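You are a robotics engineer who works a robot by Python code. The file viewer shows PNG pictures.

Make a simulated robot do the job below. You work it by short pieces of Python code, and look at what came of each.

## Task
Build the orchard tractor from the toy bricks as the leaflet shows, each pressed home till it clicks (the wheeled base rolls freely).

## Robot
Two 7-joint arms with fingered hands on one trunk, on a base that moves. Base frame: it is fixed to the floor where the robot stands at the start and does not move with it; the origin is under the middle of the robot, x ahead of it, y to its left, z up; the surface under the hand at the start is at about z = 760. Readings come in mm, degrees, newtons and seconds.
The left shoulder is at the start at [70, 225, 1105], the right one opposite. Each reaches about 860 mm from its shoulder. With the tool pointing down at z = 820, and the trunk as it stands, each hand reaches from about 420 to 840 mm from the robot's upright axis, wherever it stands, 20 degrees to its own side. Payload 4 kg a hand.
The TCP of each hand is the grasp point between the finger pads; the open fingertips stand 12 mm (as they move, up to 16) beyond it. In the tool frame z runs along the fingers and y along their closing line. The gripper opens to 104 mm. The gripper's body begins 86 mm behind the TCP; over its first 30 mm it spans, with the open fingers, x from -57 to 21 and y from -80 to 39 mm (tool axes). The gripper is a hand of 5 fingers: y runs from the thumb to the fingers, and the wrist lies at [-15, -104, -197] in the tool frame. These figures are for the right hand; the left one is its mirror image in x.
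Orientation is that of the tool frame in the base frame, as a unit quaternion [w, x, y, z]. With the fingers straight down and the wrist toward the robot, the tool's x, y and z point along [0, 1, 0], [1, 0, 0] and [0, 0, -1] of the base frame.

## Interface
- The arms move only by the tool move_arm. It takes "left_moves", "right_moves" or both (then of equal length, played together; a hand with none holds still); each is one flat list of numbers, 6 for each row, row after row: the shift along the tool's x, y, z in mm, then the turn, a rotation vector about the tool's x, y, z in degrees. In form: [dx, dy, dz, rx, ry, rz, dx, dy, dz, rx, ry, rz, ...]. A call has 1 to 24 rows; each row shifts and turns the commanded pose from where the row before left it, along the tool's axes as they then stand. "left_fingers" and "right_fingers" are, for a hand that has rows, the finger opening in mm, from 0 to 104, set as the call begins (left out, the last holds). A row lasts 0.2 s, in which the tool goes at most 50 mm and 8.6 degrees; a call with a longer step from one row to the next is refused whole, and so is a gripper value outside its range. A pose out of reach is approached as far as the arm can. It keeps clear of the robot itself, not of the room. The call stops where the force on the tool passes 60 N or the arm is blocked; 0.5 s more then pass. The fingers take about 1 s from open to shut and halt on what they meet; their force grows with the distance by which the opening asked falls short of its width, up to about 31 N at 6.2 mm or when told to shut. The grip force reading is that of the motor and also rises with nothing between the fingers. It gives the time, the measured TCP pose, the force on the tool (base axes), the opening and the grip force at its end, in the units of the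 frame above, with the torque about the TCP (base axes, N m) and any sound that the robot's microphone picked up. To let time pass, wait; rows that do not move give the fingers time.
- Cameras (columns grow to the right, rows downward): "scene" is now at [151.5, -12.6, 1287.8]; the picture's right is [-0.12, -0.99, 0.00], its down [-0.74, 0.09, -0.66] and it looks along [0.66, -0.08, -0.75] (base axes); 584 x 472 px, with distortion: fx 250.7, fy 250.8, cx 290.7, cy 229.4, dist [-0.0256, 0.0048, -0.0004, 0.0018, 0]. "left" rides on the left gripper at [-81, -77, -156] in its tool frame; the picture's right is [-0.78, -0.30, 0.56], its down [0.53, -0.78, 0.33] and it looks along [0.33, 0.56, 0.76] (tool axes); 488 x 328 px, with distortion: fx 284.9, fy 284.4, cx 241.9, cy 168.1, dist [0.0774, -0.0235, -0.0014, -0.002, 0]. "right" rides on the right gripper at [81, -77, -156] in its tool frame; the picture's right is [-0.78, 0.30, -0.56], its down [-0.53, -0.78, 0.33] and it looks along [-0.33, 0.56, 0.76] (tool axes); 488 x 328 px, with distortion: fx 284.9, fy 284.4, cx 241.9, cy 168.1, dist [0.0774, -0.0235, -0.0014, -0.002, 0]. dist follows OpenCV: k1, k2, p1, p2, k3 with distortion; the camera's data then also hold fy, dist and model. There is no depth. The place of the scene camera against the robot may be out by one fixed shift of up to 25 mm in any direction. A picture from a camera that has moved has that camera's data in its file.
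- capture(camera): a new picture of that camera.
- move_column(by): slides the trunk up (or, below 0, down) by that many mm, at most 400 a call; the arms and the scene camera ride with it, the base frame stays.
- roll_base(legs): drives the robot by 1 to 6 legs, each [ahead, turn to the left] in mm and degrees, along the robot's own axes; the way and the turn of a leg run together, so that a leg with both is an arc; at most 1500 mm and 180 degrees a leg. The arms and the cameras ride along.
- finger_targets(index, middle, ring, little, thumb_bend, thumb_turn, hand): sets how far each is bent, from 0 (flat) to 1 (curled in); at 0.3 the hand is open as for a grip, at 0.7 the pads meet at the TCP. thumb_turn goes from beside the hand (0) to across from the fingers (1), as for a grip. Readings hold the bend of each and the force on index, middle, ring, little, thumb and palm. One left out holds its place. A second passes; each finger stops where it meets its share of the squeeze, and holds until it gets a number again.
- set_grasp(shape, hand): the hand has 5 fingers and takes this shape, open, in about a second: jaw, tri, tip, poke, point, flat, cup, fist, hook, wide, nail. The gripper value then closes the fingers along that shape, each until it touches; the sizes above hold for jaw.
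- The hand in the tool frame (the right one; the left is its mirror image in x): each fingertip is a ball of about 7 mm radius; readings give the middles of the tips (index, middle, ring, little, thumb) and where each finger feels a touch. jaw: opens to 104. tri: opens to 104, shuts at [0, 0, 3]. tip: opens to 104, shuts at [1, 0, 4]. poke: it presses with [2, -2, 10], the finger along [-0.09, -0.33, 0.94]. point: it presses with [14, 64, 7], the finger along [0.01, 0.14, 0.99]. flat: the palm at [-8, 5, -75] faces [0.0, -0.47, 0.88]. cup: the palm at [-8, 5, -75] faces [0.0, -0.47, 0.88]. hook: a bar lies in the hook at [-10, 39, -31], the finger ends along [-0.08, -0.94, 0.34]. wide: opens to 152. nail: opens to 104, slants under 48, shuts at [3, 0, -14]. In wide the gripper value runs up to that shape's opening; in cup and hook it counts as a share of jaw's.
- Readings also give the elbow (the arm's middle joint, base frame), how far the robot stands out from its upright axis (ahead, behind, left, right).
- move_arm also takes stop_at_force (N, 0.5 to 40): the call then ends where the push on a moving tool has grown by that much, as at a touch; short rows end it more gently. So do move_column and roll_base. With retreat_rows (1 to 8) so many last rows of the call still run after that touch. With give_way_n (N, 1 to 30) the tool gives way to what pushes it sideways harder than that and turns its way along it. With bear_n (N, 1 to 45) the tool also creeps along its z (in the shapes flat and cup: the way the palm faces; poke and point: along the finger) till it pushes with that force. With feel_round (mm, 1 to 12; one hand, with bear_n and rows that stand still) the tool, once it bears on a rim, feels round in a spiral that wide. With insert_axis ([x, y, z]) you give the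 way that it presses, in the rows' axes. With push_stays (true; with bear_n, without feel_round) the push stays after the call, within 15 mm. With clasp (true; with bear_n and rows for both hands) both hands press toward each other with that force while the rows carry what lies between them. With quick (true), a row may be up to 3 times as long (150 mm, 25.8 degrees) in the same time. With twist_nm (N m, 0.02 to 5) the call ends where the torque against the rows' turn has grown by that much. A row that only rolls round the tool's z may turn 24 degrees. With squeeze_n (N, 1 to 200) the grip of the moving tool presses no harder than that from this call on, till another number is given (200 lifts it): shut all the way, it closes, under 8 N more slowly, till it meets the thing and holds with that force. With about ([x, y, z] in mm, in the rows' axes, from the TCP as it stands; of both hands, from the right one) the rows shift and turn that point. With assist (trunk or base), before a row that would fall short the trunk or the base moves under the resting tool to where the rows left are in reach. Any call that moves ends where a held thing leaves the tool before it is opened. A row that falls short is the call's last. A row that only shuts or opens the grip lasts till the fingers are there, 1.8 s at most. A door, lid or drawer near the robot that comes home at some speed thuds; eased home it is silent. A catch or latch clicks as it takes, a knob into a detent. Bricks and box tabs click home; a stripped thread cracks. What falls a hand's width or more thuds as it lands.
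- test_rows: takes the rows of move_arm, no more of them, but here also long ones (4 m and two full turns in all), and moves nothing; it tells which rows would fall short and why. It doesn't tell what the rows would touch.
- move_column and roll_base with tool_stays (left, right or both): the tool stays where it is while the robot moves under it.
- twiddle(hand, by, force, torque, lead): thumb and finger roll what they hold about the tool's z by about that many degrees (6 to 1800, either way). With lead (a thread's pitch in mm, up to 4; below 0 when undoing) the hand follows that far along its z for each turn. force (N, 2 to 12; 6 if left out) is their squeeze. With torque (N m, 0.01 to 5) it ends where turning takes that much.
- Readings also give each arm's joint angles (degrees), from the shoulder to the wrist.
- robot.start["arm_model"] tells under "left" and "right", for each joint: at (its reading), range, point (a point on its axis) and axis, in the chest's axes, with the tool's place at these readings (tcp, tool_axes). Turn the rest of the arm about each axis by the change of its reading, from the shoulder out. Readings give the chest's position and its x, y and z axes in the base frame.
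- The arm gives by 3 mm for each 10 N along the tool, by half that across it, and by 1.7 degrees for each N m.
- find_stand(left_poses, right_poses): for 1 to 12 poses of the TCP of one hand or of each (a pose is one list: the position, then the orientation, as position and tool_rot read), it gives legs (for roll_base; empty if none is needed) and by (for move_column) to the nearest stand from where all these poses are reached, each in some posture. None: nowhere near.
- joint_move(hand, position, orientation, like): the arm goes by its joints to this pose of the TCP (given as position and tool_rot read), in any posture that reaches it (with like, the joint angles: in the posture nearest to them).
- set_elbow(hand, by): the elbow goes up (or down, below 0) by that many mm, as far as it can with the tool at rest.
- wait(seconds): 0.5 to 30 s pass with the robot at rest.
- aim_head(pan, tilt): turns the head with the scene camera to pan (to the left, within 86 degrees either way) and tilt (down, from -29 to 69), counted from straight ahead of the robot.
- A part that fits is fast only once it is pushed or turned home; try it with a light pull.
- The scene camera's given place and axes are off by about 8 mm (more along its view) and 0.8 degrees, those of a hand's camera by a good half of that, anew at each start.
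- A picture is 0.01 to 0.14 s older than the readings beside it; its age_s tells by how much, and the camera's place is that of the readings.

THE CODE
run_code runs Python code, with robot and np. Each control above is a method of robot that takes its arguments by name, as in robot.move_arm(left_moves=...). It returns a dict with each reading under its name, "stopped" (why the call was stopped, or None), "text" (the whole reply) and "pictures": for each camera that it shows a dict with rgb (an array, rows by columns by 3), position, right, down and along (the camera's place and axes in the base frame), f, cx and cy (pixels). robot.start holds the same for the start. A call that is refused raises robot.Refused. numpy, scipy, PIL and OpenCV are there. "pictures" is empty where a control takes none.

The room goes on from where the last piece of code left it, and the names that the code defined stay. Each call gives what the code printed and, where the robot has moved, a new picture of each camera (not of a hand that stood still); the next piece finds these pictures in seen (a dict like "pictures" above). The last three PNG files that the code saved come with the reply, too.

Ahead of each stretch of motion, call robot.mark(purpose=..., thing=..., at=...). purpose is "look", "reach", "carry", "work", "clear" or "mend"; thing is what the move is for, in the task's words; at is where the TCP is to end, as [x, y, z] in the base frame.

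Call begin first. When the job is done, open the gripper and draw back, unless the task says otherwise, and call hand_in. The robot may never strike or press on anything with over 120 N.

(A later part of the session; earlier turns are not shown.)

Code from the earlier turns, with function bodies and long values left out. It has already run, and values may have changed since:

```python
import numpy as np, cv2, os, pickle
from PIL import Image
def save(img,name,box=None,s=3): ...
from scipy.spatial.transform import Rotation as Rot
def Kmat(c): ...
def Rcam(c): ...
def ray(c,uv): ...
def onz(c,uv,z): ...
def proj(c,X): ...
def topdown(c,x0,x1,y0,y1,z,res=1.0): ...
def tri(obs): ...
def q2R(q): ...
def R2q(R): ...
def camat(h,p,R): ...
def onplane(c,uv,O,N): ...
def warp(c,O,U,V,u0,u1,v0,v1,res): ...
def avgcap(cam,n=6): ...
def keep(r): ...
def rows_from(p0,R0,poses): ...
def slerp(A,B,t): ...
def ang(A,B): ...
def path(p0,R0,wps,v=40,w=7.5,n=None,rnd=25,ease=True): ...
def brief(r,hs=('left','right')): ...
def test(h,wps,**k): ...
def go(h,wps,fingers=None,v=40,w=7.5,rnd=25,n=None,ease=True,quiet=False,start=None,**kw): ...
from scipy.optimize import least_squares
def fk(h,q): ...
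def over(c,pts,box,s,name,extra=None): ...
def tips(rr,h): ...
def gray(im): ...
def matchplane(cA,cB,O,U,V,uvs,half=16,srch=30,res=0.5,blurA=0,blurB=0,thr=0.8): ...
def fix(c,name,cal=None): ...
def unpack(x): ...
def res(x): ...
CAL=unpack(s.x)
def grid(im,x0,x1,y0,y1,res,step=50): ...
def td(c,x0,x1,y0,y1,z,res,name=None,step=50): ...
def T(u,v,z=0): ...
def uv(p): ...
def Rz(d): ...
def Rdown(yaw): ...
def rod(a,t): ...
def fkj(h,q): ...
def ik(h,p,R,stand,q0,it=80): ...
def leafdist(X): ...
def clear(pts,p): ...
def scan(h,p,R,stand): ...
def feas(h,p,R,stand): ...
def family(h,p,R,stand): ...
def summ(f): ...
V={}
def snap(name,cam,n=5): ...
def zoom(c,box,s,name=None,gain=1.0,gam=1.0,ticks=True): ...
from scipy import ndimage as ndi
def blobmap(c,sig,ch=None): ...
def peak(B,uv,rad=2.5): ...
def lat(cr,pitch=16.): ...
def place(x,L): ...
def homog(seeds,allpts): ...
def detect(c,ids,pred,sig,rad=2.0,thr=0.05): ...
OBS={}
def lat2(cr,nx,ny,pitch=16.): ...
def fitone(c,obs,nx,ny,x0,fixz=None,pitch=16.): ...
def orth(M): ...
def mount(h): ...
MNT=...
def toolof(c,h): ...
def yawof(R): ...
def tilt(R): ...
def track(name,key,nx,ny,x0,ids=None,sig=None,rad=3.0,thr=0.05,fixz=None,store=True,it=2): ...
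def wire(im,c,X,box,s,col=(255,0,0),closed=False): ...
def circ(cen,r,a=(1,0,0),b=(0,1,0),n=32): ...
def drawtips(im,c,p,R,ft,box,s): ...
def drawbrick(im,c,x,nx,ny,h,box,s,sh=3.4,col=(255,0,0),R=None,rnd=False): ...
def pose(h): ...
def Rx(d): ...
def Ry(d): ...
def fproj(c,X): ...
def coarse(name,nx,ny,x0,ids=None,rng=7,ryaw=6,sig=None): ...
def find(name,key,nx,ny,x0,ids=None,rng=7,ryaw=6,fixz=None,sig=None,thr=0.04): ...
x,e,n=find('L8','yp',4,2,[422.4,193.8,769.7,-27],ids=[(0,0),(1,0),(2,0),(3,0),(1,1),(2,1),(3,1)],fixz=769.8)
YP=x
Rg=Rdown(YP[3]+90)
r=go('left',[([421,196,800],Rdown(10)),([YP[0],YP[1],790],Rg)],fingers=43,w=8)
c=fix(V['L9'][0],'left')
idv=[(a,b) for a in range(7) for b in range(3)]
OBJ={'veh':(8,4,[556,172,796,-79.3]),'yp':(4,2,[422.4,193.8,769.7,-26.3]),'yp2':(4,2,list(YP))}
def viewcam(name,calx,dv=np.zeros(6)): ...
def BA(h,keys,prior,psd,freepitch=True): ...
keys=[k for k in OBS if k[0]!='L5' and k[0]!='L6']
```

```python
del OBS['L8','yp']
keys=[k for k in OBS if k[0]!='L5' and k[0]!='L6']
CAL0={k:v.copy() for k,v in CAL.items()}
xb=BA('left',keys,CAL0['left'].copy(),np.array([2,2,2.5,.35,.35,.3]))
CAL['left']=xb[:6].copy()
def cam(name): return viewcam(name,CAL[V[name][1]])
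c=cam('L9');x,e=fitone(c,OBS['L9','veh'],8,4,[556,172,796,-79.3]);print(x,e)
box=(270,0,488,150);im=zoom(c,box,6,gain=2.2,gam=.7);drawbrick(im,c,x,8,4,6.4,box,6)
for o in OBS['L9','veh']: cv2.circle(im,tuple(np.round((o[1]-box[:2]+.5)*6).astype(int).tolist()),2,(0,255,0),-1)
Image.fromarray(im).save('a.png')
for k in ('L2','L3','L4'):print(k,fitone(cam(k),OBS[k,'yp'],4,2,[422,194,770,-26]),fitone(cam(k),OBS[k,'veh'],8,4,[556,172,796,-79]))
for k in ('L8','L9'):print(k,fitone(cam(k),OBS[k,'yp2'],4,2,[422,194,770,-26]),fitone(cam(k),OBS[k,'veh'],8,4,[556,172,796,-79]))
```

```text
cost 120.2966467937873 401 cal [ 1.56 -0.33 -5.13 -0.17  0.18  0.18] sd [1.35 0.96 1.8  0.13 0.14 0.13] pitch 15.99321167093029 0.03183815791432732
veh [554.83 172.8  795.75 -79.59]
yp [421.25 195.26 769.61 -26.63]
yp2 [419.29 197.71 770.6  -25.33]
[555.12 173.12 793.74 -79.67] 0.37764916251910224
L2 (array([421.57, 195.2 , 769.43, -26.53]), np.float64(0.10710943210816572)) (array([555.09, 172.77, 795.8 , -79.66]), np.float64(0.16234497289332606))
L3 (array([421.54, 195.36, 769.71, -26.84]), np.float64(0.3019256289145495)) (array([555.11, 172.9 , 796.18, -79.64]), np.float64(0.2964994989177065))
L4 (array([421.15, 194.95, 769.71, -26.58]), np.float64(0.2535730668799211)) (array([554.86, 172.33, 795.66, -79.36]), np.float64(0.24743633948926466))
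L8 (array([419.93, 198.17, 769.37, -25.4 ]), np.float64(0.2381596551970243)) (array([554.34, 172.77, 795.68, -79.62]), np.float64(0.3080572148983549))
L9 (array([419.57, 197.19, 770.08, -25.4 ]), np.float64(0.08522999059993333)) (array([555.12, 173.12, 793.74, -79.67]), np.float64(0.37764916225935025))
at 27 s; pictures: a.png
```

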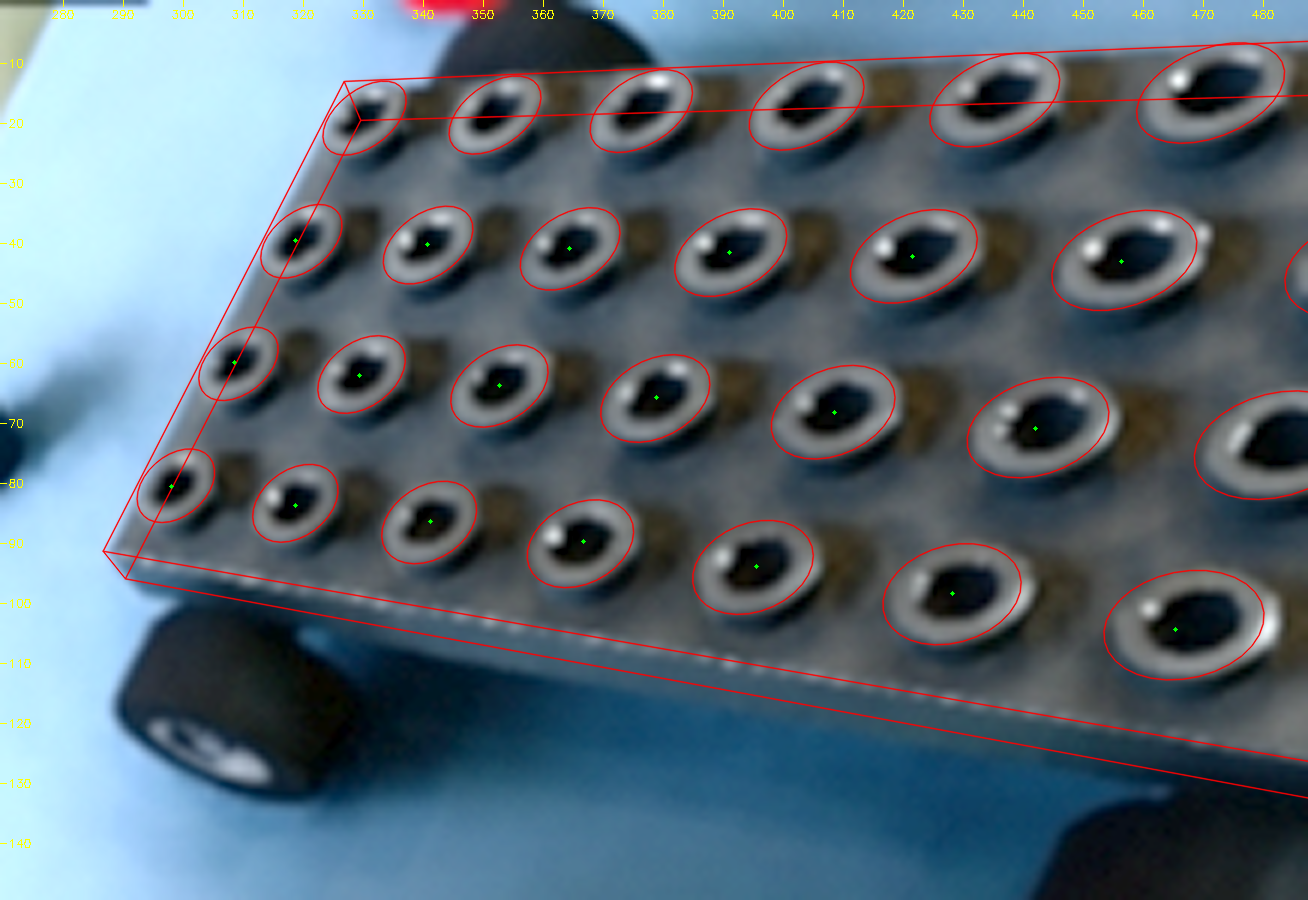

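```python
Rg=Rdown(-25.3+90)
tgt=np.array([419.6,197.3,759])-Rg@np.array([-1,0,0])
r=go('left',[(tgt,Rg)],v=12)
r=keep(robot.move_arm(left_moves=[0]*6*5,bear_n=3)); brief(r,('left',)); print(r['left_fingertips'],r.get('left_touch'))
c=snap('L10','left'); zoom(c,(180,130,340,320),5,'a.png',gain=1.5,gam=.8)
```

```text
t 27.9 stopped: None | base [-1.2, -1.4, 0.0] chest z 1204.9
  left [419.4, 196.2, 759.6] [-0.002, 0.219, 0.976, 0.002] F [0.0, -0.6, -1.0] T [0.0, -0.04, -0.01] gap 43.5 grip 0.0 ff [0.0, 0.1, 0.1, 0.0, 0.1, 0.0] J [4.2, 10.6, -31.2, 109.9, -27.5, -109.8, 86.1]
  >> left joints allow a turn about the tool's z of: [310.0, -20.0]
t 29.1 stopped: None | base [-1.2, -1.4, 0.0] chest z 1205.0
  left [419.1, 197.1, 754.0] [-0.002, 0.219, 0.976, 0.002] F [0.2, 0.7, 1.3] T [0.0, -0.01, -0.03] gap 43.5 grip 0.2 ff [0.6, 0.0, 0.1, 0.0, 1.0, 0.0] J [3.9, 10.5, -31.2, 109.0, -27.6, -108.8, 86.6]
  >> left joints allow a turn about the tool's z of: [310.0, -30.0]
[[-1.0, 28.6, -13.7], [8.2, -4.2, -46.5], [25.5, -7.5, -55.8], [36.0, -8.2, -61.8], [-1.1, -29.0, -15.4]] [[-5.0, 24.7, -7.0], None, None, None, [2.8, -24.1, -7.0]]
at 29 s; pictures: scene, left, a.png
```

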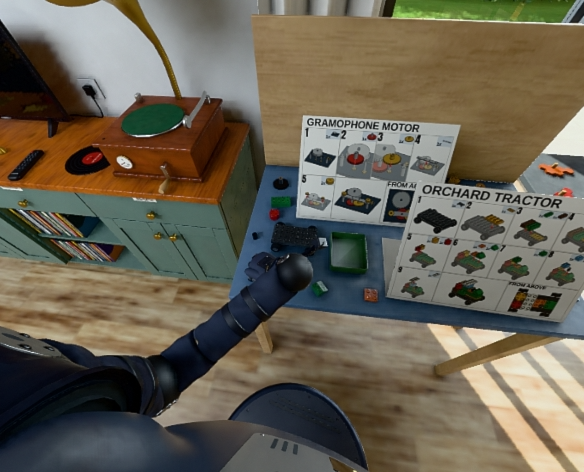

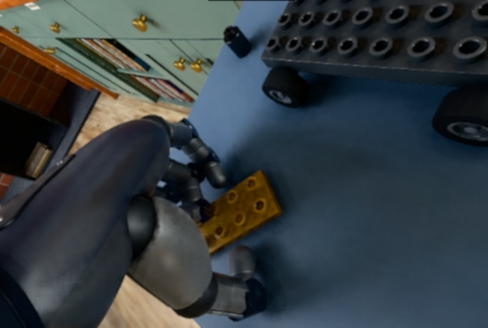

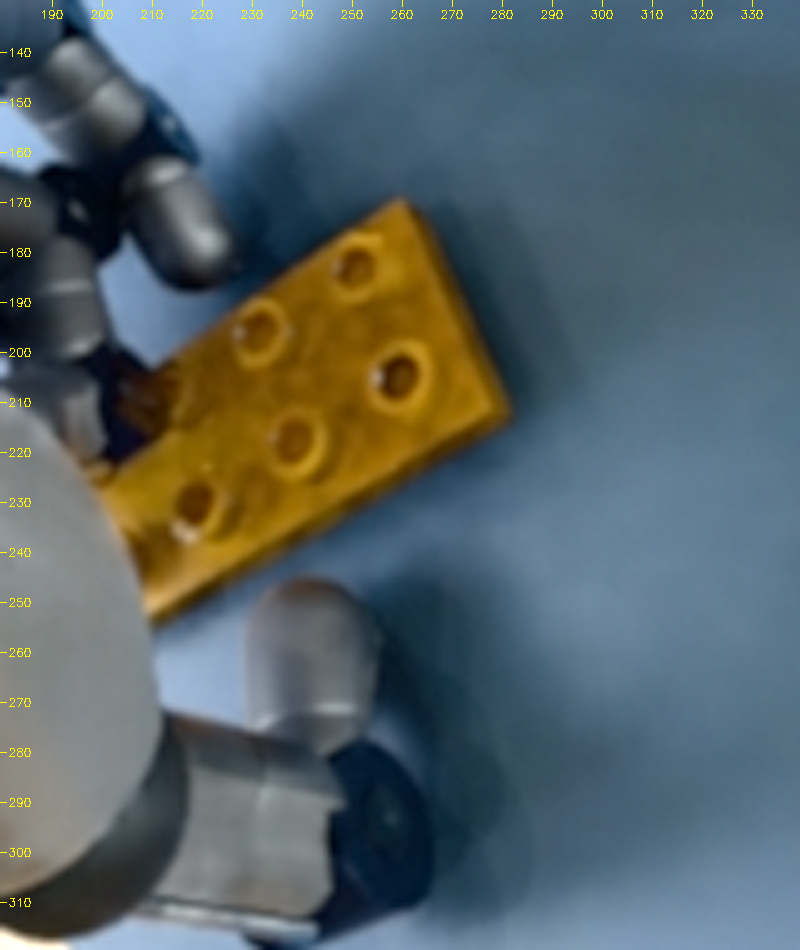

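```python
r=keep(robot.move_arm(left_moves=[0]*6*5,left_fingers=0,squeeze_n=6,bear_n=3)); brief(r,('left',)); print(r['left_fingertips'],r.get('left_touch'))
robot.mark(purpose="carry",thing="yellow plate (step 2)",at=[561,141,800])
r=keep(robot.move_arm(left_moves=[0,0,-4,0,0,0, 0,0,-8,0,0,0, 0,0,-8,0,0,0])); brief(r,('left',)); print(r['left_fingertips'],r.get('left_touch'))
c=snap('L11','left'); zoom(c,(180,130,340,320),5,'a.png',gain=1.5,gam=.8)
```

```text
t 31.2 stopped: None | base [-1.2, -1.4, 0.0] chest z 1204.9
  left [419.5, 195.6, 754.1] [-0.001, 0.219, 0.976, 0.001] F [-0.6, 0.6, 3.2] T [0.01, 0.04, -0.03] gap 26.9 grip 6.0 ff [9.1, 0.0, 0.1, 0.1, 8.4, 0.0] J [3.9, 10.5, -31.2, 109.0, -27.5, -108.7, 86.6]
  >> left joints allow a turn about the tool's z of: [310.0, -30.0]
[[-2.1, 18.8, -13.7], [9.7, -2.8, -54.8], [24.6, -7.9, -62.4], [36.8, -7.4, -68.3], [-1.7, -24.4, -15.4]] [[-0.4, 13.1, -9.3], None, None, None, [0.5, -18.0, -10.1]]
t 32.3 stopped: None | base [-1.2, -1.4, 0.0] chest z 1204.9
  left [417.9, 195.6, 770.7] [-0.002, 0.218, 0.976, 0.002] F [1.2, 0.6, -0.1] T [0.0, -0.01, -0.02] gap 25.9 grip 6.6 ff [6.1, 0.0, 0.1, 0.0, 6.2, 0.1] J [4.7, 10.2, -31.1, 111.6, -28.0, -111.8, 84.8]
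  >> left joints allow a turn about the tool's z of: [310.0, -20.0]
[[-1.9, 17.7, -12.7], [8.9, -2.6, -59.1], [24.0, -4.7, -66.3], [36.7, -5.0, -70.5], [-1.7, -24.4, -15.4]] [[0.7, 12.8, -9.9], None, None, None, [0.2, -19.4, -9.3]]
at 32 s; pictures: scene, left, a.png
```

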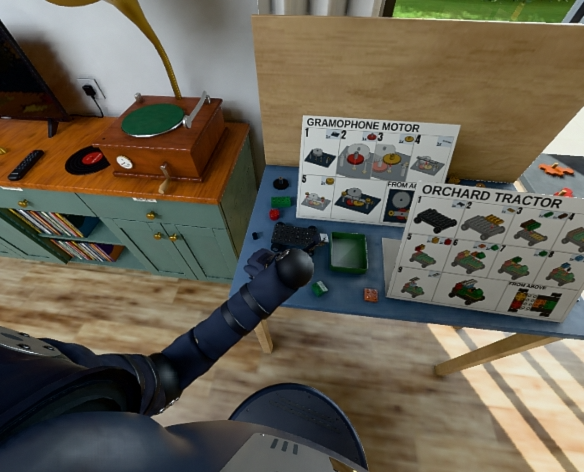

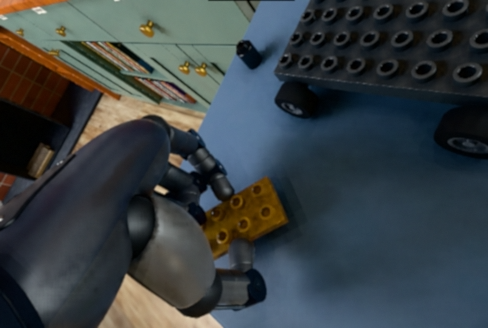

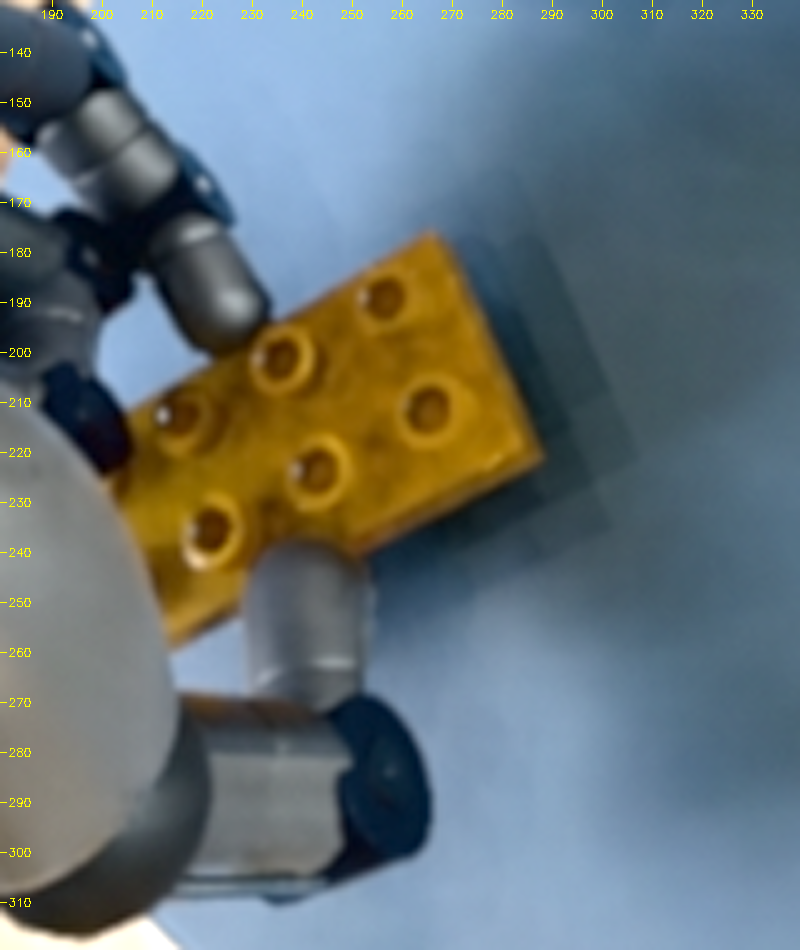

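```python
SH=3.4
def sample(img,U): return ndi.map_coordinates(img,[U[...,1],U[...,0]],order=1,mode='nearest')
_g=np.arange(-7.5,7.51,0.25);_GX,_GY=np.meshgrid(_g,_g);_gt=np.arange(-4.75,4.76,0.25);_TX,_TY=np.meshgrid(_gt,_gt);_rr=np.hypot(_TX,_TY)
_in=(_rr<2.5).astype(np.float32);_ring=((_rr>3.0)&(_rr<4.4)).astype(np.float32);_TPL=_ring/_ring.sum()-_in/_in.sum()
def logimg(c):
    g=np.asarray(c['rgb']).astype(np.float32); g=g.max(2)-0.6*g.min(2)*(g.max(2)-g.min(2)>25); return np.log(g+12)
def studs(c,p,R,L,rad=2.0,G=None):
    """ring matched filter in the plane of the stud tops; gives image points and scores"""
    G=logimg(c) if G is None else G;out=[]
    for l in L:
        X=p+(np.stack([_GX+l[0],_GY+l[1],np.full_like(_GX,l[2])],-1))@R.T;U=fproj(c,X)
        if U[...,0].min()<-2 or U[...,1].min()<-2 or U[...,0].max()>G.shape[1]+1 or U[...,1].max()>G.shape[0]+1: out.append((None,0));continue
        pt=sample(G,U).astype(np.float32);pt=np.minimum(pt,np.percentile(pt,88))
        m=cv2.matchTemplate(pt,_TPL,cv2.TM_CCORR);n=m.shape[0];k=(n-1)//2
        yy,xx=np.mgrid[:n,:n];mm=np.where(np.hypot(xx-k,yy-k)*.25<=rad,m,-9);i,j=np.unravel_index(mm.argmax(),m.shape)
        if np.hypot(i-k,j-k)*.25>rad-0.3: out.append((None,0));continue
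        dx=(m[i,j-1]-m[i,j+1])/(2*(m[i,j-1]-2*m[i,j]+m[i,j+1])-1e-9);dy=(m[i-1,j]-m[i+1,j])/(2*(m[i-1,j]-2*m[i,j]+m[i+1,j])-1e-9)
        out.append((fproj(c,p+R@(l+np.array([(j-k+dx)*.25,(i-k+dy)*.25,0]))),float(m[i,j])))
    return out
def boxedges(c,p,R,nx,ny,h,step=2.0):
    a,b=nx*8-.1,ny*8-.1;z0,z1=-SH,-SH-h;cl=R.T@(np.array(c['position'])-p)
    vis={'+x':cl[0]>a,'-x':cl[0]<-a,'+y':cl[1]>b,'-y':cl[1]<-b,'t':cl[2]>z0,'b':cl[2]<z1};E=[]
    for z,f in((z0,'t'),(z1,'b')):
        E+=[((a,-b,z),(a,b,z),'+x',f),((-a,-b,z),(-a,b,z),'-x',f),((-a,b,z),(a,b,z),'+y',f),((-a,-b,z),(a,-b,z),'-y',f)]
    for i,fi in((a,'+x'),(-a,'-x')):
        for j,fj in((b,'+y'),(-b,'-y')):E.append(((i,j,z0),(i,j,z1),fi,fj))
    Ps=[];Ds=[]
    for A,B,f,g in E:
        if vis[f]!=vis[g]:
            A=np.array(A);B=np.array(B);l=np.linalg.norm(B-A)
            for t in np.arange(2,l-1.9,step):Ps.append(A+(B-A)*t/l);Ds.append((B-A)/l)
    return np.array(Ps),np.array(Ds)
def colmap(c,col):
    im=np.asarray(c['rgb']).astype(np.float32);r_,g_,b_=im[...,0],im[...,1],im[...,2]
    return {'yellow':(r_+g_)/2-b_,'green':g_-(r_+b_)/2,'red':r_-(g_+b_)/2,'orange':r_-b_,'brown':r_-b_,'blue':b_-r_,'white':im.min(2),'black':-im.mean(2)}[col]
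def edgeobs(c,p,R,Ps,Ds,C,cen,srch=3.0,mask=None,thr=4):
    U=fproj(c,p+Ps@R.T);Tn=fproj(c,p+(Ps+Ds)@R.T)-U;Tn/=np.linalg.norm(Tn,axis=1,keepdims=True);N=np.c_[Tn[:,1],-Tn[:,0]]
    N*=np.sign(((U-fproj(c,p+R@cen))*N).sum(1))[:,None]
    s=np.arange(-srch-1,srch+1.01,.2);prof=sample(C,U[:,None]+s[None,:,None]*N[:,None]);g=-ndi.gaussian_filter1d(prof,3.5,axis=1,order=1,mode='nearest')/.2
    k=g[:,5:-5].argmax(1)+5;gm=g[np.arange(len(U)),k];ok=(k>5)&(k<len(s)-6)&(gm>thr)
    Q=U+s[k][:,None]*N
    ok&=(Q[:,0]>2)&(Q[:,1]>2)&(Q[:,0]<C.shape[1]-3)&(Q[:,1]<C.shape[0]-3)
    if mask is not None: ok&=~mask(Q)
    return Ps[ok],Q[ok],N[ok]
def polymask(polys):
    M=np.zeros((480,600),np.uint8)
    for P_ in polys:cv2.fillPoly(M,[np.array(P_,np.int32)],1)
    return lambda Q:sample(M.astype(np.float32),np.asarray(Q))>0.3
def fit6(c,p,R,nx,ny,h,col=None,ids=None,mask=None,tiltsd=5.,zprior=None,thr=0.12,we=0.8,it=4,rad0=2.7,Lst=None,edges=None):
    p=np.array(p,float);R0=R.copy();R=R.copy();G=logimg(c);C=colmap(c,col) if col else None
    if ids is None:ids=[(a,b) for a in range(nx) for b in range(ny)]
    L=lat2(ids,nx,ny) if Lst is None else np.array(Lst,float)
    for k in range(it):
        so=studs(c,p,R,L,rad0 if k==0 else 1.5,G);ok=[i for i,(u,s) in enumerate(so) if u is not None and s>thr and not(mask is not None and mask(u[None])[0])]
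        Ls=L[ok];Us=np.array([so[i][0] for i in ok]).reshape(-1,2)
        if col:
            Ps,Ds=boxedges(c,p,R,nx,ny,h) if edges is None else edges(c,p,R);Pe,Qe,Ne=edgeobs(c,p,R,Ps,Ds,C,np.array([0,0,-SH-h/2]),4.0 if k==0 else 2.0,mask)
        else: Pe=np.zeros((0,3));Qe=Ne=np.zeros((0,2))
        def f(x):
            Rr=Rot.from_rotvec(np.radians(x[3:])).as_matrix()@R;pp=p+x[:3]
            o=[((fproj(c,pp+Ls@Rr.T)-Us)/0.25).ravel(),((fproj(c,pp+Pe@Rr.T)-Qe)*Ne).sum(1)/we,np.degrees(Rr[:2,2]-R0[:2,2])/tiltsd,x/100]
            if zprior is not None:o.append([(pp[2]-zprior[0])/zprior[1]])
            return np.concatenate(o)
        s=least_squares(f,np.zeros(6),loss='soft_l1');p=p+s.x[:3];R=Rot.from_rotvec(np.radians(s.x[3:])).as_matrix()@R
    sd=np.sqrt(np.diag(np.linalg.inv(s.jac.T@s.jac)))
    return dict(p=p,R=R,yaw=np.degrees(np.arctan2(R[1,0],R[0,0])),tilt=np.degrees(R[:2,2]),ns=len(Ls),ne=len(Pe),rs=np.sqrt(np.mean(s.fun[:2*len(Ls)]**2))*.25 if len(Ls) else 0,sd=sd,Us=Us,Qe=Qe,Ls=Ls,dims=(nx,ny,h))
def pr(n,F): print(n,'p',F['p'],'yaw %.2f'%F['yaw'],'tilt',F['tilt'],'studs',F['ns'],'edge',F['ne'],'rms %.2f'%F['rs'],'sd',F['sd'])
def show(c,Fs,box,s,name='a.png',gain=1.5,gam=.8,rnd=()):
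    im=zoom(c,box,s,gain=gain,gam=gam)
    for i,F in enumerate(Fs):
        drawbrick(im,c,[*F['p'],0],*F['dims'],box,s,R=F['R'],col=[(255,0,0),(0,255,255),(255,0,255),(255,255,255)][i%4],rnd=i in rnd)
        for u in list(F.get('Us',[]))+list(F.get('Qe',[])):cv2.circle(im,tuple(np.round((u-box[:2]+.5)*s).astype(int).tolist()),2,(0,255,0),-1)
    if name:Image.fromarray(im).save(name)
    return im
c=cam('L11');pt_,Rt_=toolof(viewcam('L11',np.zeros(6)),'left')
NAILMASK=polymask([[(150,100),(215,160),(238,195),(228,204),(210,200),(210,225),(215,262),(228,240),(256,236),(270,328),(0,328),(0,200)]])
u0=onz(c,[(243,223.5)],pt_[2]+7+9.8)[0]; x0=u0-Rz(-25.3)@np.array([8,-8,0]); print(x0)
F=fit6(c,x0,Rz(-25.3),4,2,6.4,'yellow',mask=NAILMASK);pr('plate',F)
F2=fit6(c,x0,Rz(-25.3),4,2,6.4,None,mask=NAILMASK);pr('plate studs only',F2)
print('in tool',Rt_.T@(F['p']-pt_))
show(c,[F],(190,160,310,280),8)
for k in('L2','L3','L4','L8','L9','L10','L11'):
    pr(k,fit6(cam(k),[554.8,172.8,795.7],Rz(-79.6),8,4,9.6,ids=list({o[0] for o in OBS.get((k,'veh'),OBS['L9','veh'])}),thr=0.3,tiltsd=0.1))
```

```text
[418.61 190.65 787.53]
plate p [417.97 191.86 786.22] yaw -25.26 tilt [5.45 1.01] studs 6 edge 40 rms 0.26 sd [0.15 0.39 0.56 0.65 0.65 0.38]
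plate studs only p [418.09 191.62 786.68] yaw -25.48 tilt [ 4.44 -0.24] studs 5 edge 0 rms 0.09 sd [0.27 0.67 0.91 1.13 1.   0.54]
in tool [ -0.73  -3.34 -15.5 ]
L2 p [555.63 172.84 795.41] yaw -79.71 tilt [-0.    0.06] studs 17 edge 0 rms 0.23 sd [0.56 0.09 0.48 0.12 0.1  0.17]
L3 p [555.19 172.9  795.9 ] yaw -79.63 tilt [-0.03  0.03] studs 16 edge 0 rms 0.17 sd [0.93 0.08 0.53 0.1  0.1  0.2 ]
L4 p [555.36 172.4  795.38] yaw -79.63 tilt [-0.02  0.02] studs 16 edge 0 rms 0.16 sd [0.86 0.08 0.48 0.1  0.1  0.2 ]
L8 p [555.64 172.7  794.78] yaw -79.78 tilt [-0.    0.06] studs 16 edge 0 rms 0.15 sd [0.88 0.1  0.53 0.12 0.09 0.19]
L9 p [554.71 172.3  794.78] yaw -79.33 tilt [ 0.06 -0.05] studs 18 edge 0 rms 0.09 sd [0.13 0.13 0.23 0.1  0.11 0.08]
L10 p [555.31 172.69 795.  ] yaw -79.30 tilt [ 0.01 -0.02] studs 10 edge 0 rms 0.07 sd [0.18 0.23 0.27 0.1  0.1  0.11]
L11 p [554.92 172.41 795.  ] yaw -79.28 tilt [ 0.02 -0.01] studs 15 edge 0 rms 0.08 sd [0.15 0.17 0.23 0.09 0.1  0.09]
at 32 s; pictures: a.png
```

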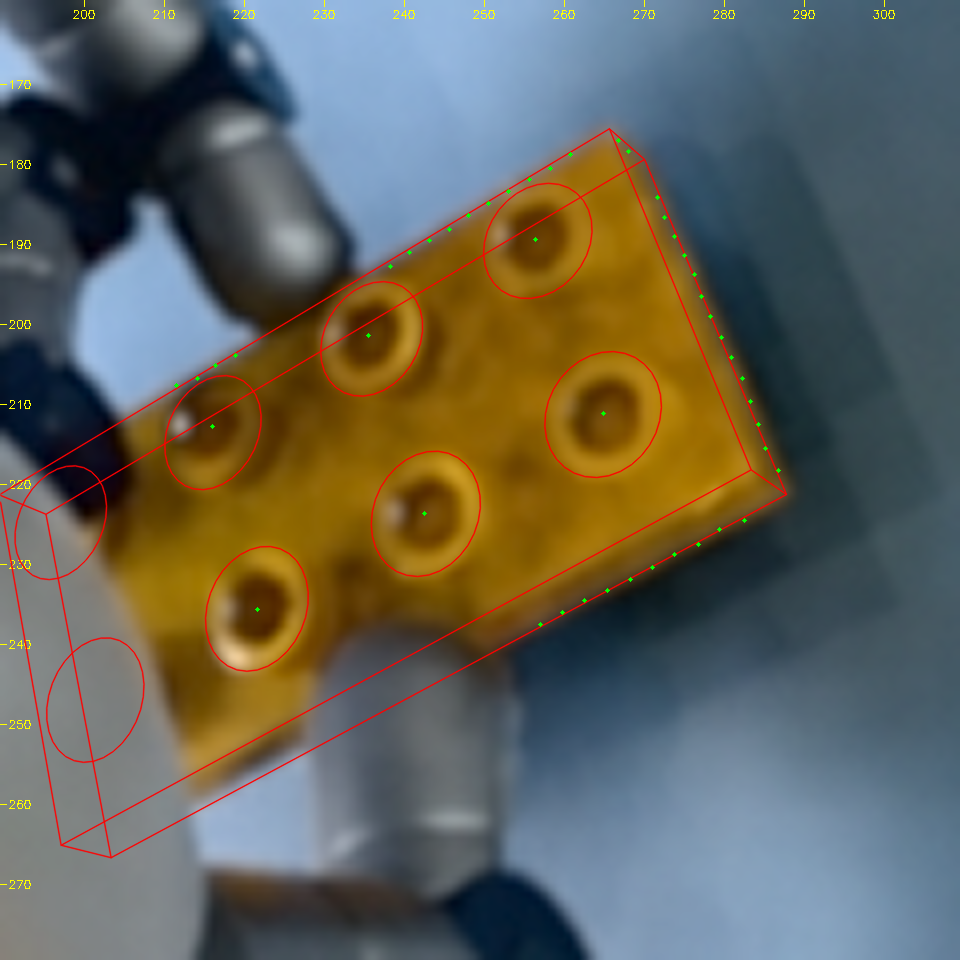

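```python
m10=polymask([[(150,100),(215,160),(230,180),(220,192),(205,200),(217,212),(210,225),(215,262),(228,246),(256,246),(270,328),(0,328),(0,200)]])
pr('L10',fit6(cam('L10'),[419.5,197.3,770],Rz(-25.3),4,2,6.4,'yellow',mask=m10))
pr('L10 s',fit6(cam('L10'),[419.5,197.3,770],Rz(-25.3),4,2,6.4,None,mask=m10))
m9=polymask([[(226,246),(256,244),(270,328),(200,328)]])
pr('L9',fit6(cam('L9'),[419.5,197.3,770],Rz(-25.3),4,2,6.4,'yellow',mask=m9));pr('L9 s',fit6(cam('L9'),[419.5,197.3,770],Rz(-25.3),4,2,6.4,None,mask=m9))
pr('L3',fit6(cam('L3'),[421.5,195.3,770],Rz(-26.5),4,2,6.4,'yellow'));pr('L3 s',fit6(cam('L3'),[421.5,195.3,770],Rz(-26.5),4,2,6.4,None))
def store(name,key,F,nx,ny): OBS[name,key]=[(tuple(np.round(l[:2]/16+[(nx-1)/2,(ny-1)/2]).astype(int).tolist()),u,1) for l,u in zip(F['Ls'],F['Us'])]
for k in('L0','L1','L2','L3','L4','L8','L9','L10','L11'):
    ids=list({o[0] for o in OBS[k,'veh']}) if k in('L0','L1','L2','L3','L4','L8') else None
    F_=fit6(cam(k),[555,172.6,795.2],Rz(-79.5),8,4,9.6,ids=ids,thr=0.3,tiltsd=0.1);store(k,'veh',F_,8,4)
for k in('L2','L3','L4'): store(k,'yp',fit6(cam(k),[421.4,195.2,769.6],Rz(-26.5),4,2,6.4,tiltsd=.1),4,2)
store('L8','yp2',fit6(cam('L8'),[419.7,197.7,769.6],Rz(-25.3),4,2,6.4,ids=[(0,0),(1,0),(2,0),(3,0),(1,1),(2,1),(3,1)],tiltsd=.1),4,2)
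store('L9','yp2',fit6(cam('L9'),[419.7,197.3,769.6],Rz(-25.3),4,2,6.4,mask=m9,tiltsd=.1),4,2)
store('L10','yp2',fit6(cam('L10'),[419.7,197.3,769.6],Rz(-25.3),4,2,6.4,mask=m10,tiltsd=.1),4,2)
keys=[k for k in OBS if k[0]!='L5' and k[0]!='L6']
xb=BA('left',keys,CAL0['left'].copy(),np.array([2,2,2.5,.35,.35,.3]));CAL['left']=xb[:6].copy()
```

```text
L10 p [419.59 198.59 768.22] yaw -24.74 tilt [1.86 1.34] studs 5 edge 62 rms 0.27 sd [0.16 0.41 0.58 0.65 0.74 0.46]
L10 s p [420.1  197.15 770.15] yaw -25.35 tilt [0.27 0.72] studs 5 edge 0 rms 0.06 sd [0.26 0.7  0.89 1.03 0.85 0.5 ]
L9 p [418.59 200.25 764.82] yaw -24.35 tilt [2.64 0.97] studs 7 edge 73 rms 0.45 sd [0.19 0.51 0.9  0.85 0.91 0.41]
L9 s p [419.68 196.72 770.64] yaw -25.25 tilt [0.51 0.75] studs 7 edge 0 rms 0.06 sd [0.27 0.74 1.25 1.01 0.9  0.33]
L3 p [423.39 196.1  766.76] yaw -27.16 tilt [-0.68  1.55] studs 8 edge 92 rms 0.33 sd [0.39 0.18 0.68 0.6  0.69 0.29]
L3 s p [421.54 195.26 769.82] yaw -26.49 tilt [-0.27 -0.81] studs 8 edge 0 rms 0.18 sd [0.74 0.3  1.15 0.94 0.89 0.38]
cost 64.43453658240693 469 cal [ 1.55 -0.28 -5.13 -0.02  0.28  0.16] sd [1.33 0.91 1.77 0.11 0.11 0.12] pitch 16.002216158499966 0.03049344206129542
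veh [555.31 171.98 795.35 -79.54]
yp [421.32 194.46 769.64 -26.59]
yp2 [420.24 197.41 769.6  -25.46]
at 32 s; pictures: none, as the robot has not moved
```

```python
def tool(name): return toolof(viewcam(name,np.zeros(6)),V[name][1])
def rel(name,F):
    p,R=tool(name); return R.T@(F['p']-p),R.T@F['R']
def toolfor(relp,p,R):
    Rt=R@relp[1].T; return np.array(p)-Rt@relp[0],Rt
def inhand(name,relp):
    p,R=tool(name); return p+R@relp[0],R@relp[1]
VEH=np.array([555.3,172.0,795.35,-79.5])
def vpt(X,Y,Z,veh=None): return place(VEH if veh is None else veh,[[X,Y,Z]])[0]
pi,Ri=F2['p'],F2['R']
F=fit6(cam('L11'),pi,Ri,4,2,6.4,mask=NAILMASK,tiltsd=20);pr('held',F);REL=rel('L11',F)
ph,Rh=toolfor(REL,vpt(32,0,9.8+5),Rz(VEH[3]));print(ph,yawof(Rh),tilt(Rh))
robot.mark(purpose="carry",thing="yellow plate (step 2)",at=[float(k) for k in ph])
p,R=pose('left')
r=go('left',[(p+[15,-5,45],slerp(R,Rh,.2)),(ph+[0,0,22],Rh),(ph,Rh)],v=30,w=7,rnd=15)
print(r['left_fingertips'],r.get('left_touch'))
snap('L12','left');c=cam('L12')
pi,Ri=inhand('L12',REL);F=fit6(c,pi,Ri,4,2,6.4,mask=NAILMASK,tiltsd=20);pr('held',F);print(pi)
show(c,[F],(170,130,330,310),6)
```

```text
held p [418.57 191.72 786.53] yaw -25.53 tilt [ 4.43 -0.28] studs 5 edge 0 rms 0.09 sd [0.26 0.67 0.9  1.15 1.   0.54]
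[564.75 141.51 794.39] 10.84955181255573 [ 2.59 -3.4 ]
t 34.8 stopped: None | base [-1.2, -1.4, 0.0] chest z 1204.7
  left [565.2, 141.3, 797.2] [0.037, 0.64, 0.768, -0.008] F [-0.1, 0.2, 1.7] T [0.04, -0.02, -0.02] gap 25.3 grip 5.8 ff [5.9, 0.1, 0.1, 0.0, 5.9, 0.0] J [22.0, 19.2, -34.1, 99.4, 2.9, -76.8, 47.9]
  >> left joints allow a turn about the tool's z of: [210.0, -90.0]
[[-1.9, 17.7, -12.7], [8.9, -2.6, -59.1], [24.0, -4.7, -66.3], [36.7, -5.0, -70.5], [-1.1, -25.2, -13.7]] [[1.5, 12.1, -8.8], None, None, None, [1.2, -19.0, -8.8]]
held p [560.55 139.69 812.71] yaw -81.95 tilt [-2.46 -4.88] studs 6 edge 0 rms 0.12 sd [0.41 0.49 0.87 1.   1.1  0.51]
[561.39 139.82 812.66]
at 35 s; pictures: scene, left, a.png
```

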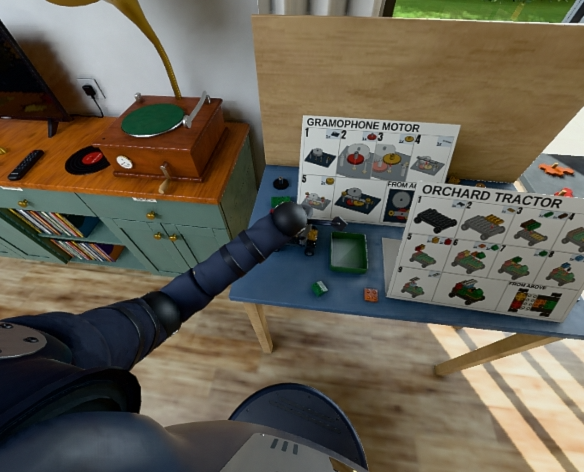

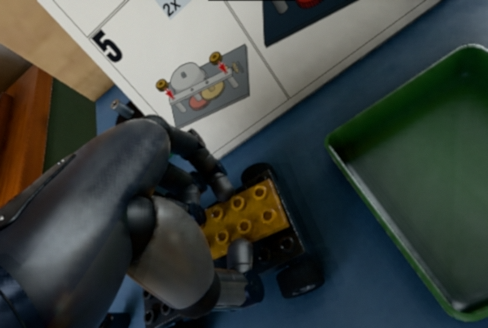

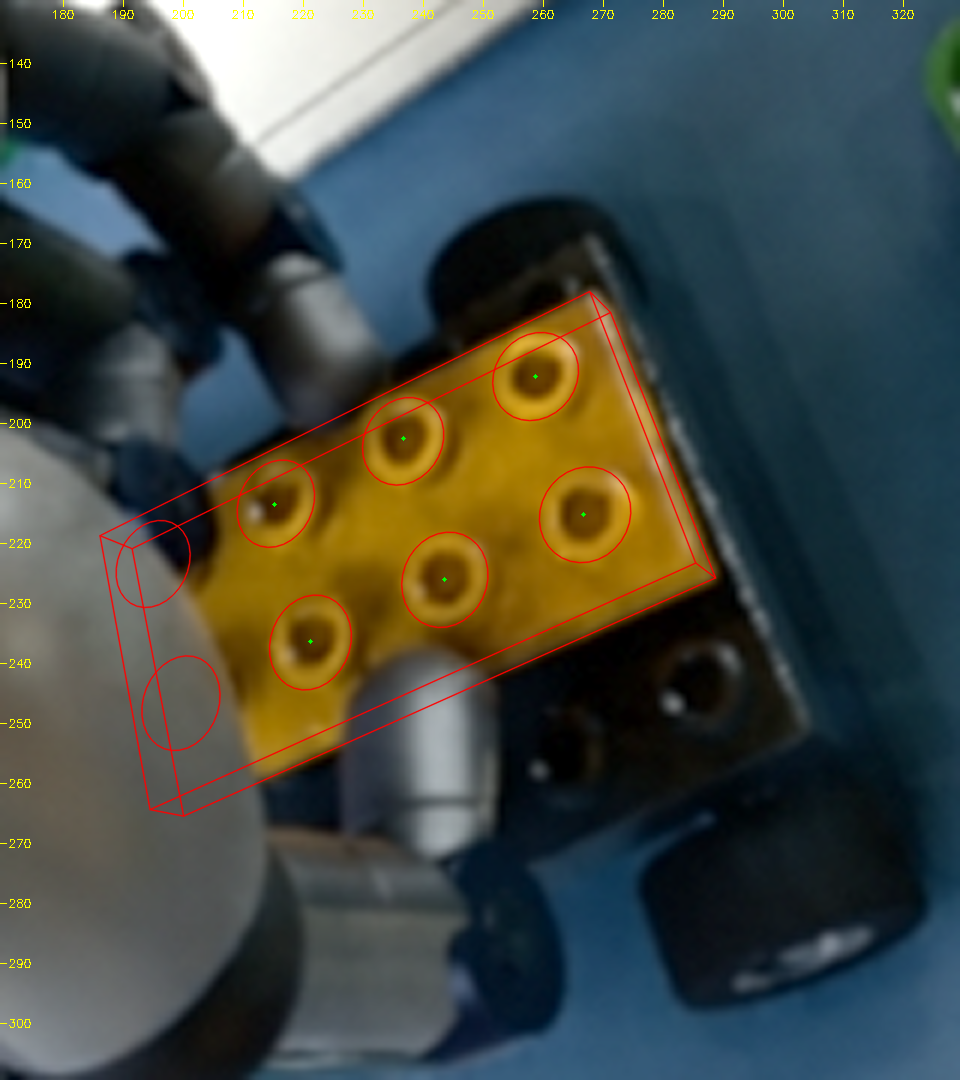

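```python
snap('L12','left',n=12);c=cam('L12')
F=fit6(c,F['p'],F['R'],4,2,6.4,mask=NAILMASK,tiltsd=20);pr('held',F)
Fb=fit6(c,F['p'],Rz(-80),4,2,6.4,mask=NAILMASK,tiltsd=0.3);pr('held level',Fb)
G=dict(p=VEH[:3],R=Rz(VEH[3]),dims=(8,4,9.6))
ids=[(a,b) for a in range(8) for b in range(4)]
so=studs(c,G['p'],G['R'],lat2(ids,8,4));print([(i,np.round(u-fproj(c,vpt(*lat2([i],8,4)[0])),2).tolist(),round(s,2)) for i,(u,s) in zip(ids,so) if u is not None and s>0.15])
show(c,[G],(110,150,330,328),6,gain=2.5,gam=.6)
```

```text
held p [560.54 139.68 812.72] yaw -81.94 tilt [-2.43 -4.86] studs 6 edge 0 rms 0.13 sd [0.41 0.49 0.87 1.   1.1  0.51]
held level p [559.42 138.22 814.92] yaw -83.12 tilt [-0.14 -0.29] studs 6 edge 0 rms 0.43 sd [0.6  0.7  1.27 0.48 0.34 0.41]
[((1, 0), [-0.93, 2.01], 1.0), ((6, 0), [0.15, 1.0], 0.37), ((7, 0), [0.33, 0.88], 0.47), ((7, 3), [-0.2, -0.52], 0.71)]
at 35 s; pictures: a.png
```

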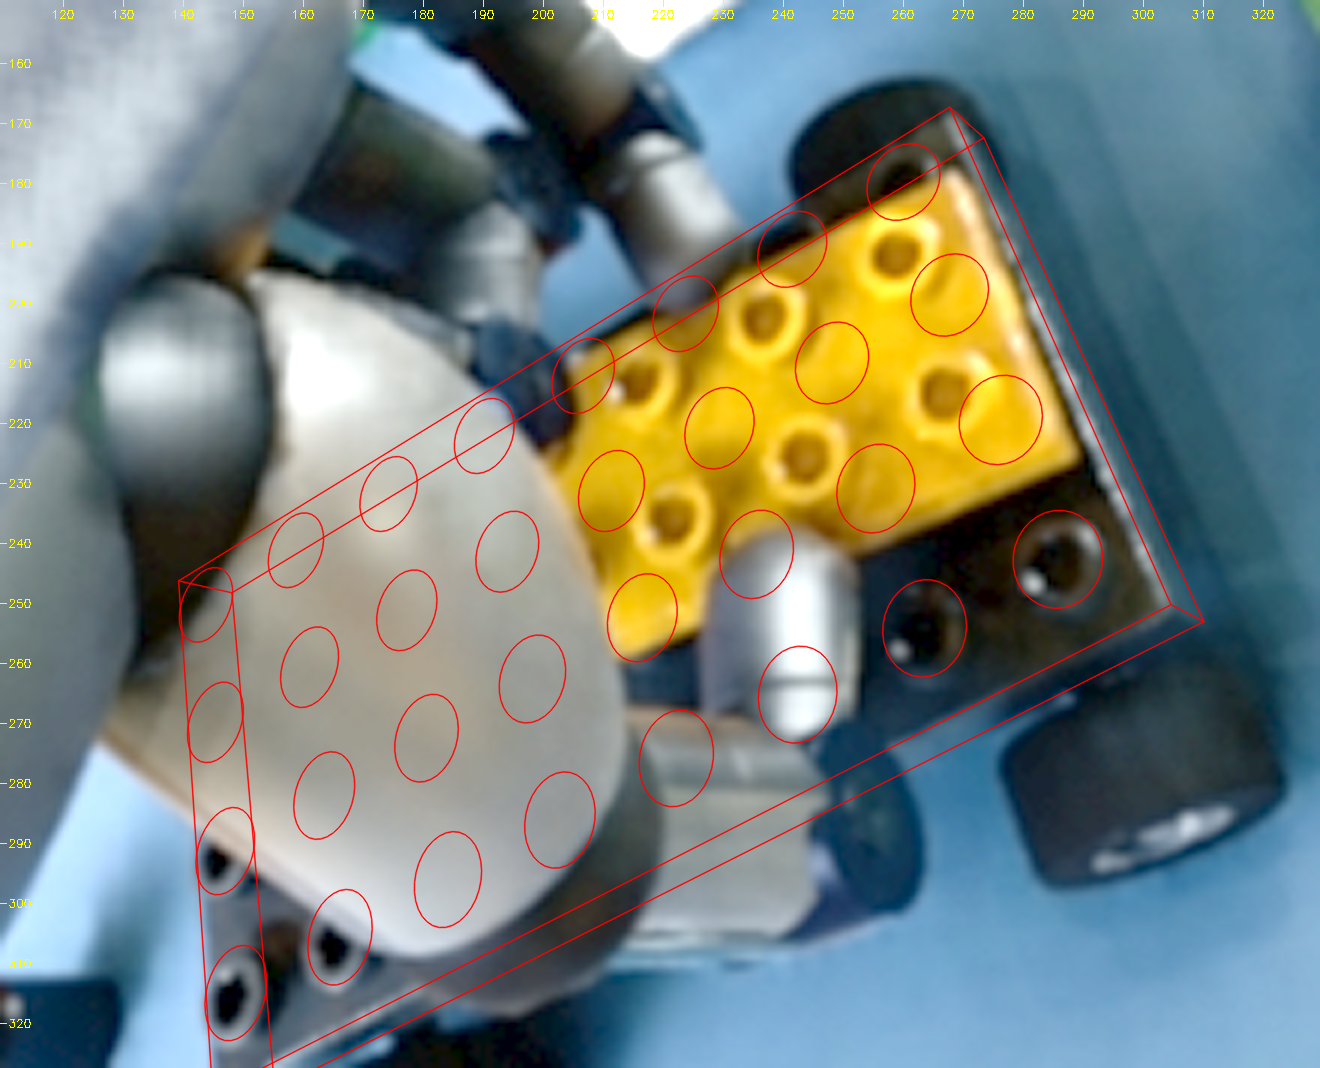

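```python
def fitveh(c,L,veh=None,thr=0.15,mask=None,sdxy=3.,sdz=0.4,sdyaw=0.4,rad=2.0):
    """vehicle pose from visible studs L (vehicle frame, z from the base's stud tops)"""
    v0=np.array(VEH if veh is None else veh,float);x=v0.copy();L=np.array(L,float);G=logimg(c)
    for it in range(2):
        so=studs(c,x[:3],Rz(x[3]),L,rad if it==0 else 1.3,G);ok=[i for i,(u,s) in enumerate(so) if u is not None and s>thr and not(mask is not None and mask(u[None])[0])]
        if not ok: return dict(p=x[:3],R=Rz(x[3]),x=x,ns=0,dims=(8,4,9.6),Us=[],rs=0)
        U=np.array([so[i][0] for i in ok])
        s=least_squares(lambda x:np.r_[((fproj(c,place(x,L[ok]))-U)/.25).ravel(),(x-v0)/[sdxy,sdxy,sdz,sdyaw]],x,loss='soft_l1');x=s.x
    return dict(p=x[:3],R=Rz(x[3]),x=x,ns=len(ok),dims=(8,4,9.6),Us=U,rs=np.sqrt(np.mean(s.fun[:-4]**2))*.25,Ls=L[ok])
G=fitveh(c,lat2([(0,0),(1,0),(6,0),(7,0)],8,4));print(G['x'],G['ns'],G['rs'])
def bottom(F): return F['p']-F['R'][:,2]*(SH+F['dims'][2])
def err(F,vx,X,Y,Z,dyaw=0):
    """bottom centre of the held brick against its home, in the vehicle's axes"""
    Rv=Rz(vx[3]);d=Rv.T@(bottom(F)-vx[:3])-np.array([X,Y,Z-SH]);Rr=Rv.T@F['R']
    return d,(np.degrees(np.arctan2(Rr[1,0],Rr[0,0]))-dyaw+180)%360-180,np.degrees(Rr[:2,2])
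d,dy,tl=err(F,G['x'],32,0,0);print(d,dy,tl)
def corr(name,F,vx,X,Y,Z,above,dyaw=0,level=(1,1)):
    """tool pose that puts the brick's bottom centre 'above' mm over its home"""
    d,dy,tl=err(F,vx,X,Y,Z,dyaw);Rv=Rz(vx[3]);p,R=tool(name);b=bottom(F)
    dR=Rv@Rot.from_rotvec(np.radians([tl[1]*level[1],-tl[0]*level[0],0])).as_matrix()@Rv.T;dR=Rz(-dy)@dR
    b2=b-Rv@(d-[0,0,above]); return (p,R),(b2+dR@(p-b),dR@R)
s0,s1=corr('L12',F,G['x'],32,0,0,6.0,level=(0,0.8));print(s1[0]-s0[0],ang(s0[1],s1[1]))
robot.mark(purpose="work",thing="yellow plate (step 2)",at=[float(k) for k in s1[0]-[0,0,6]])
r=go('left',[s1],start=s0,n=2,ease=False)
snap('L13','left');c=cam('L13');pi,Ri=inhand('L13',rel('L12',F))
F=fit6(c,pi,Ri,4,2,6.4,mask=NAILMASK,tiltsd=20);pr('held',F)
G=fitveh(c,lat2([(0,0),(1,0),(6,0),(7,0)],8,4));print(G['x'],G['ns'],G['rs']);print(err(F,G['x'],32,0,0))
show(c,[F,G],(130,150,330,328),5,gain=2.,gam=.6)
```

```text
[554.18 171.67 796.35 -79.23] 3 0.1574010789153855
[-0.12  0.84 10.02] -2.709345680986445 [ 4.32 -3.3 ]
[-1.09 -0.15 -4.2 ] 3.7810036655004153
t 35.4 stopped: None | base [-1.2, -1.4, 0.0] chest z 1204.7
  left [564.2, 141.3, 792.3] [0.026, 0.619, 0.785, -0.026] F [0.3, -0.1, -0.9] T [-0.04, 0.0, 0.03] gap 25.3 grip 6.1 ff [5.9, 0.1, 0.0, 0.1, 5.9, 0.0] J [22.4, 17.9, -33.3, 98.1, 3.0, -79.1, 49.3]
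  >> left joints allow a turn about the tool's z of: [200.0, -80.0]
held p [560.36 139.94 807.98] yaw -79.41 tilt [-0.06 -3.69] studs 6 edge 0 rms 0.09 sd [0.37 0.52 0.92 0.99 1.01 0.43]
[554.5  170.95 795.31 -79.08] 3 0.1878464300372048
(array([-1.05,  0.  ,  6.29]), np.float64(-0.3264421221371947), array([ 3.62, -0.76]))
at 35 s; pictures: scene, left, a.png
```

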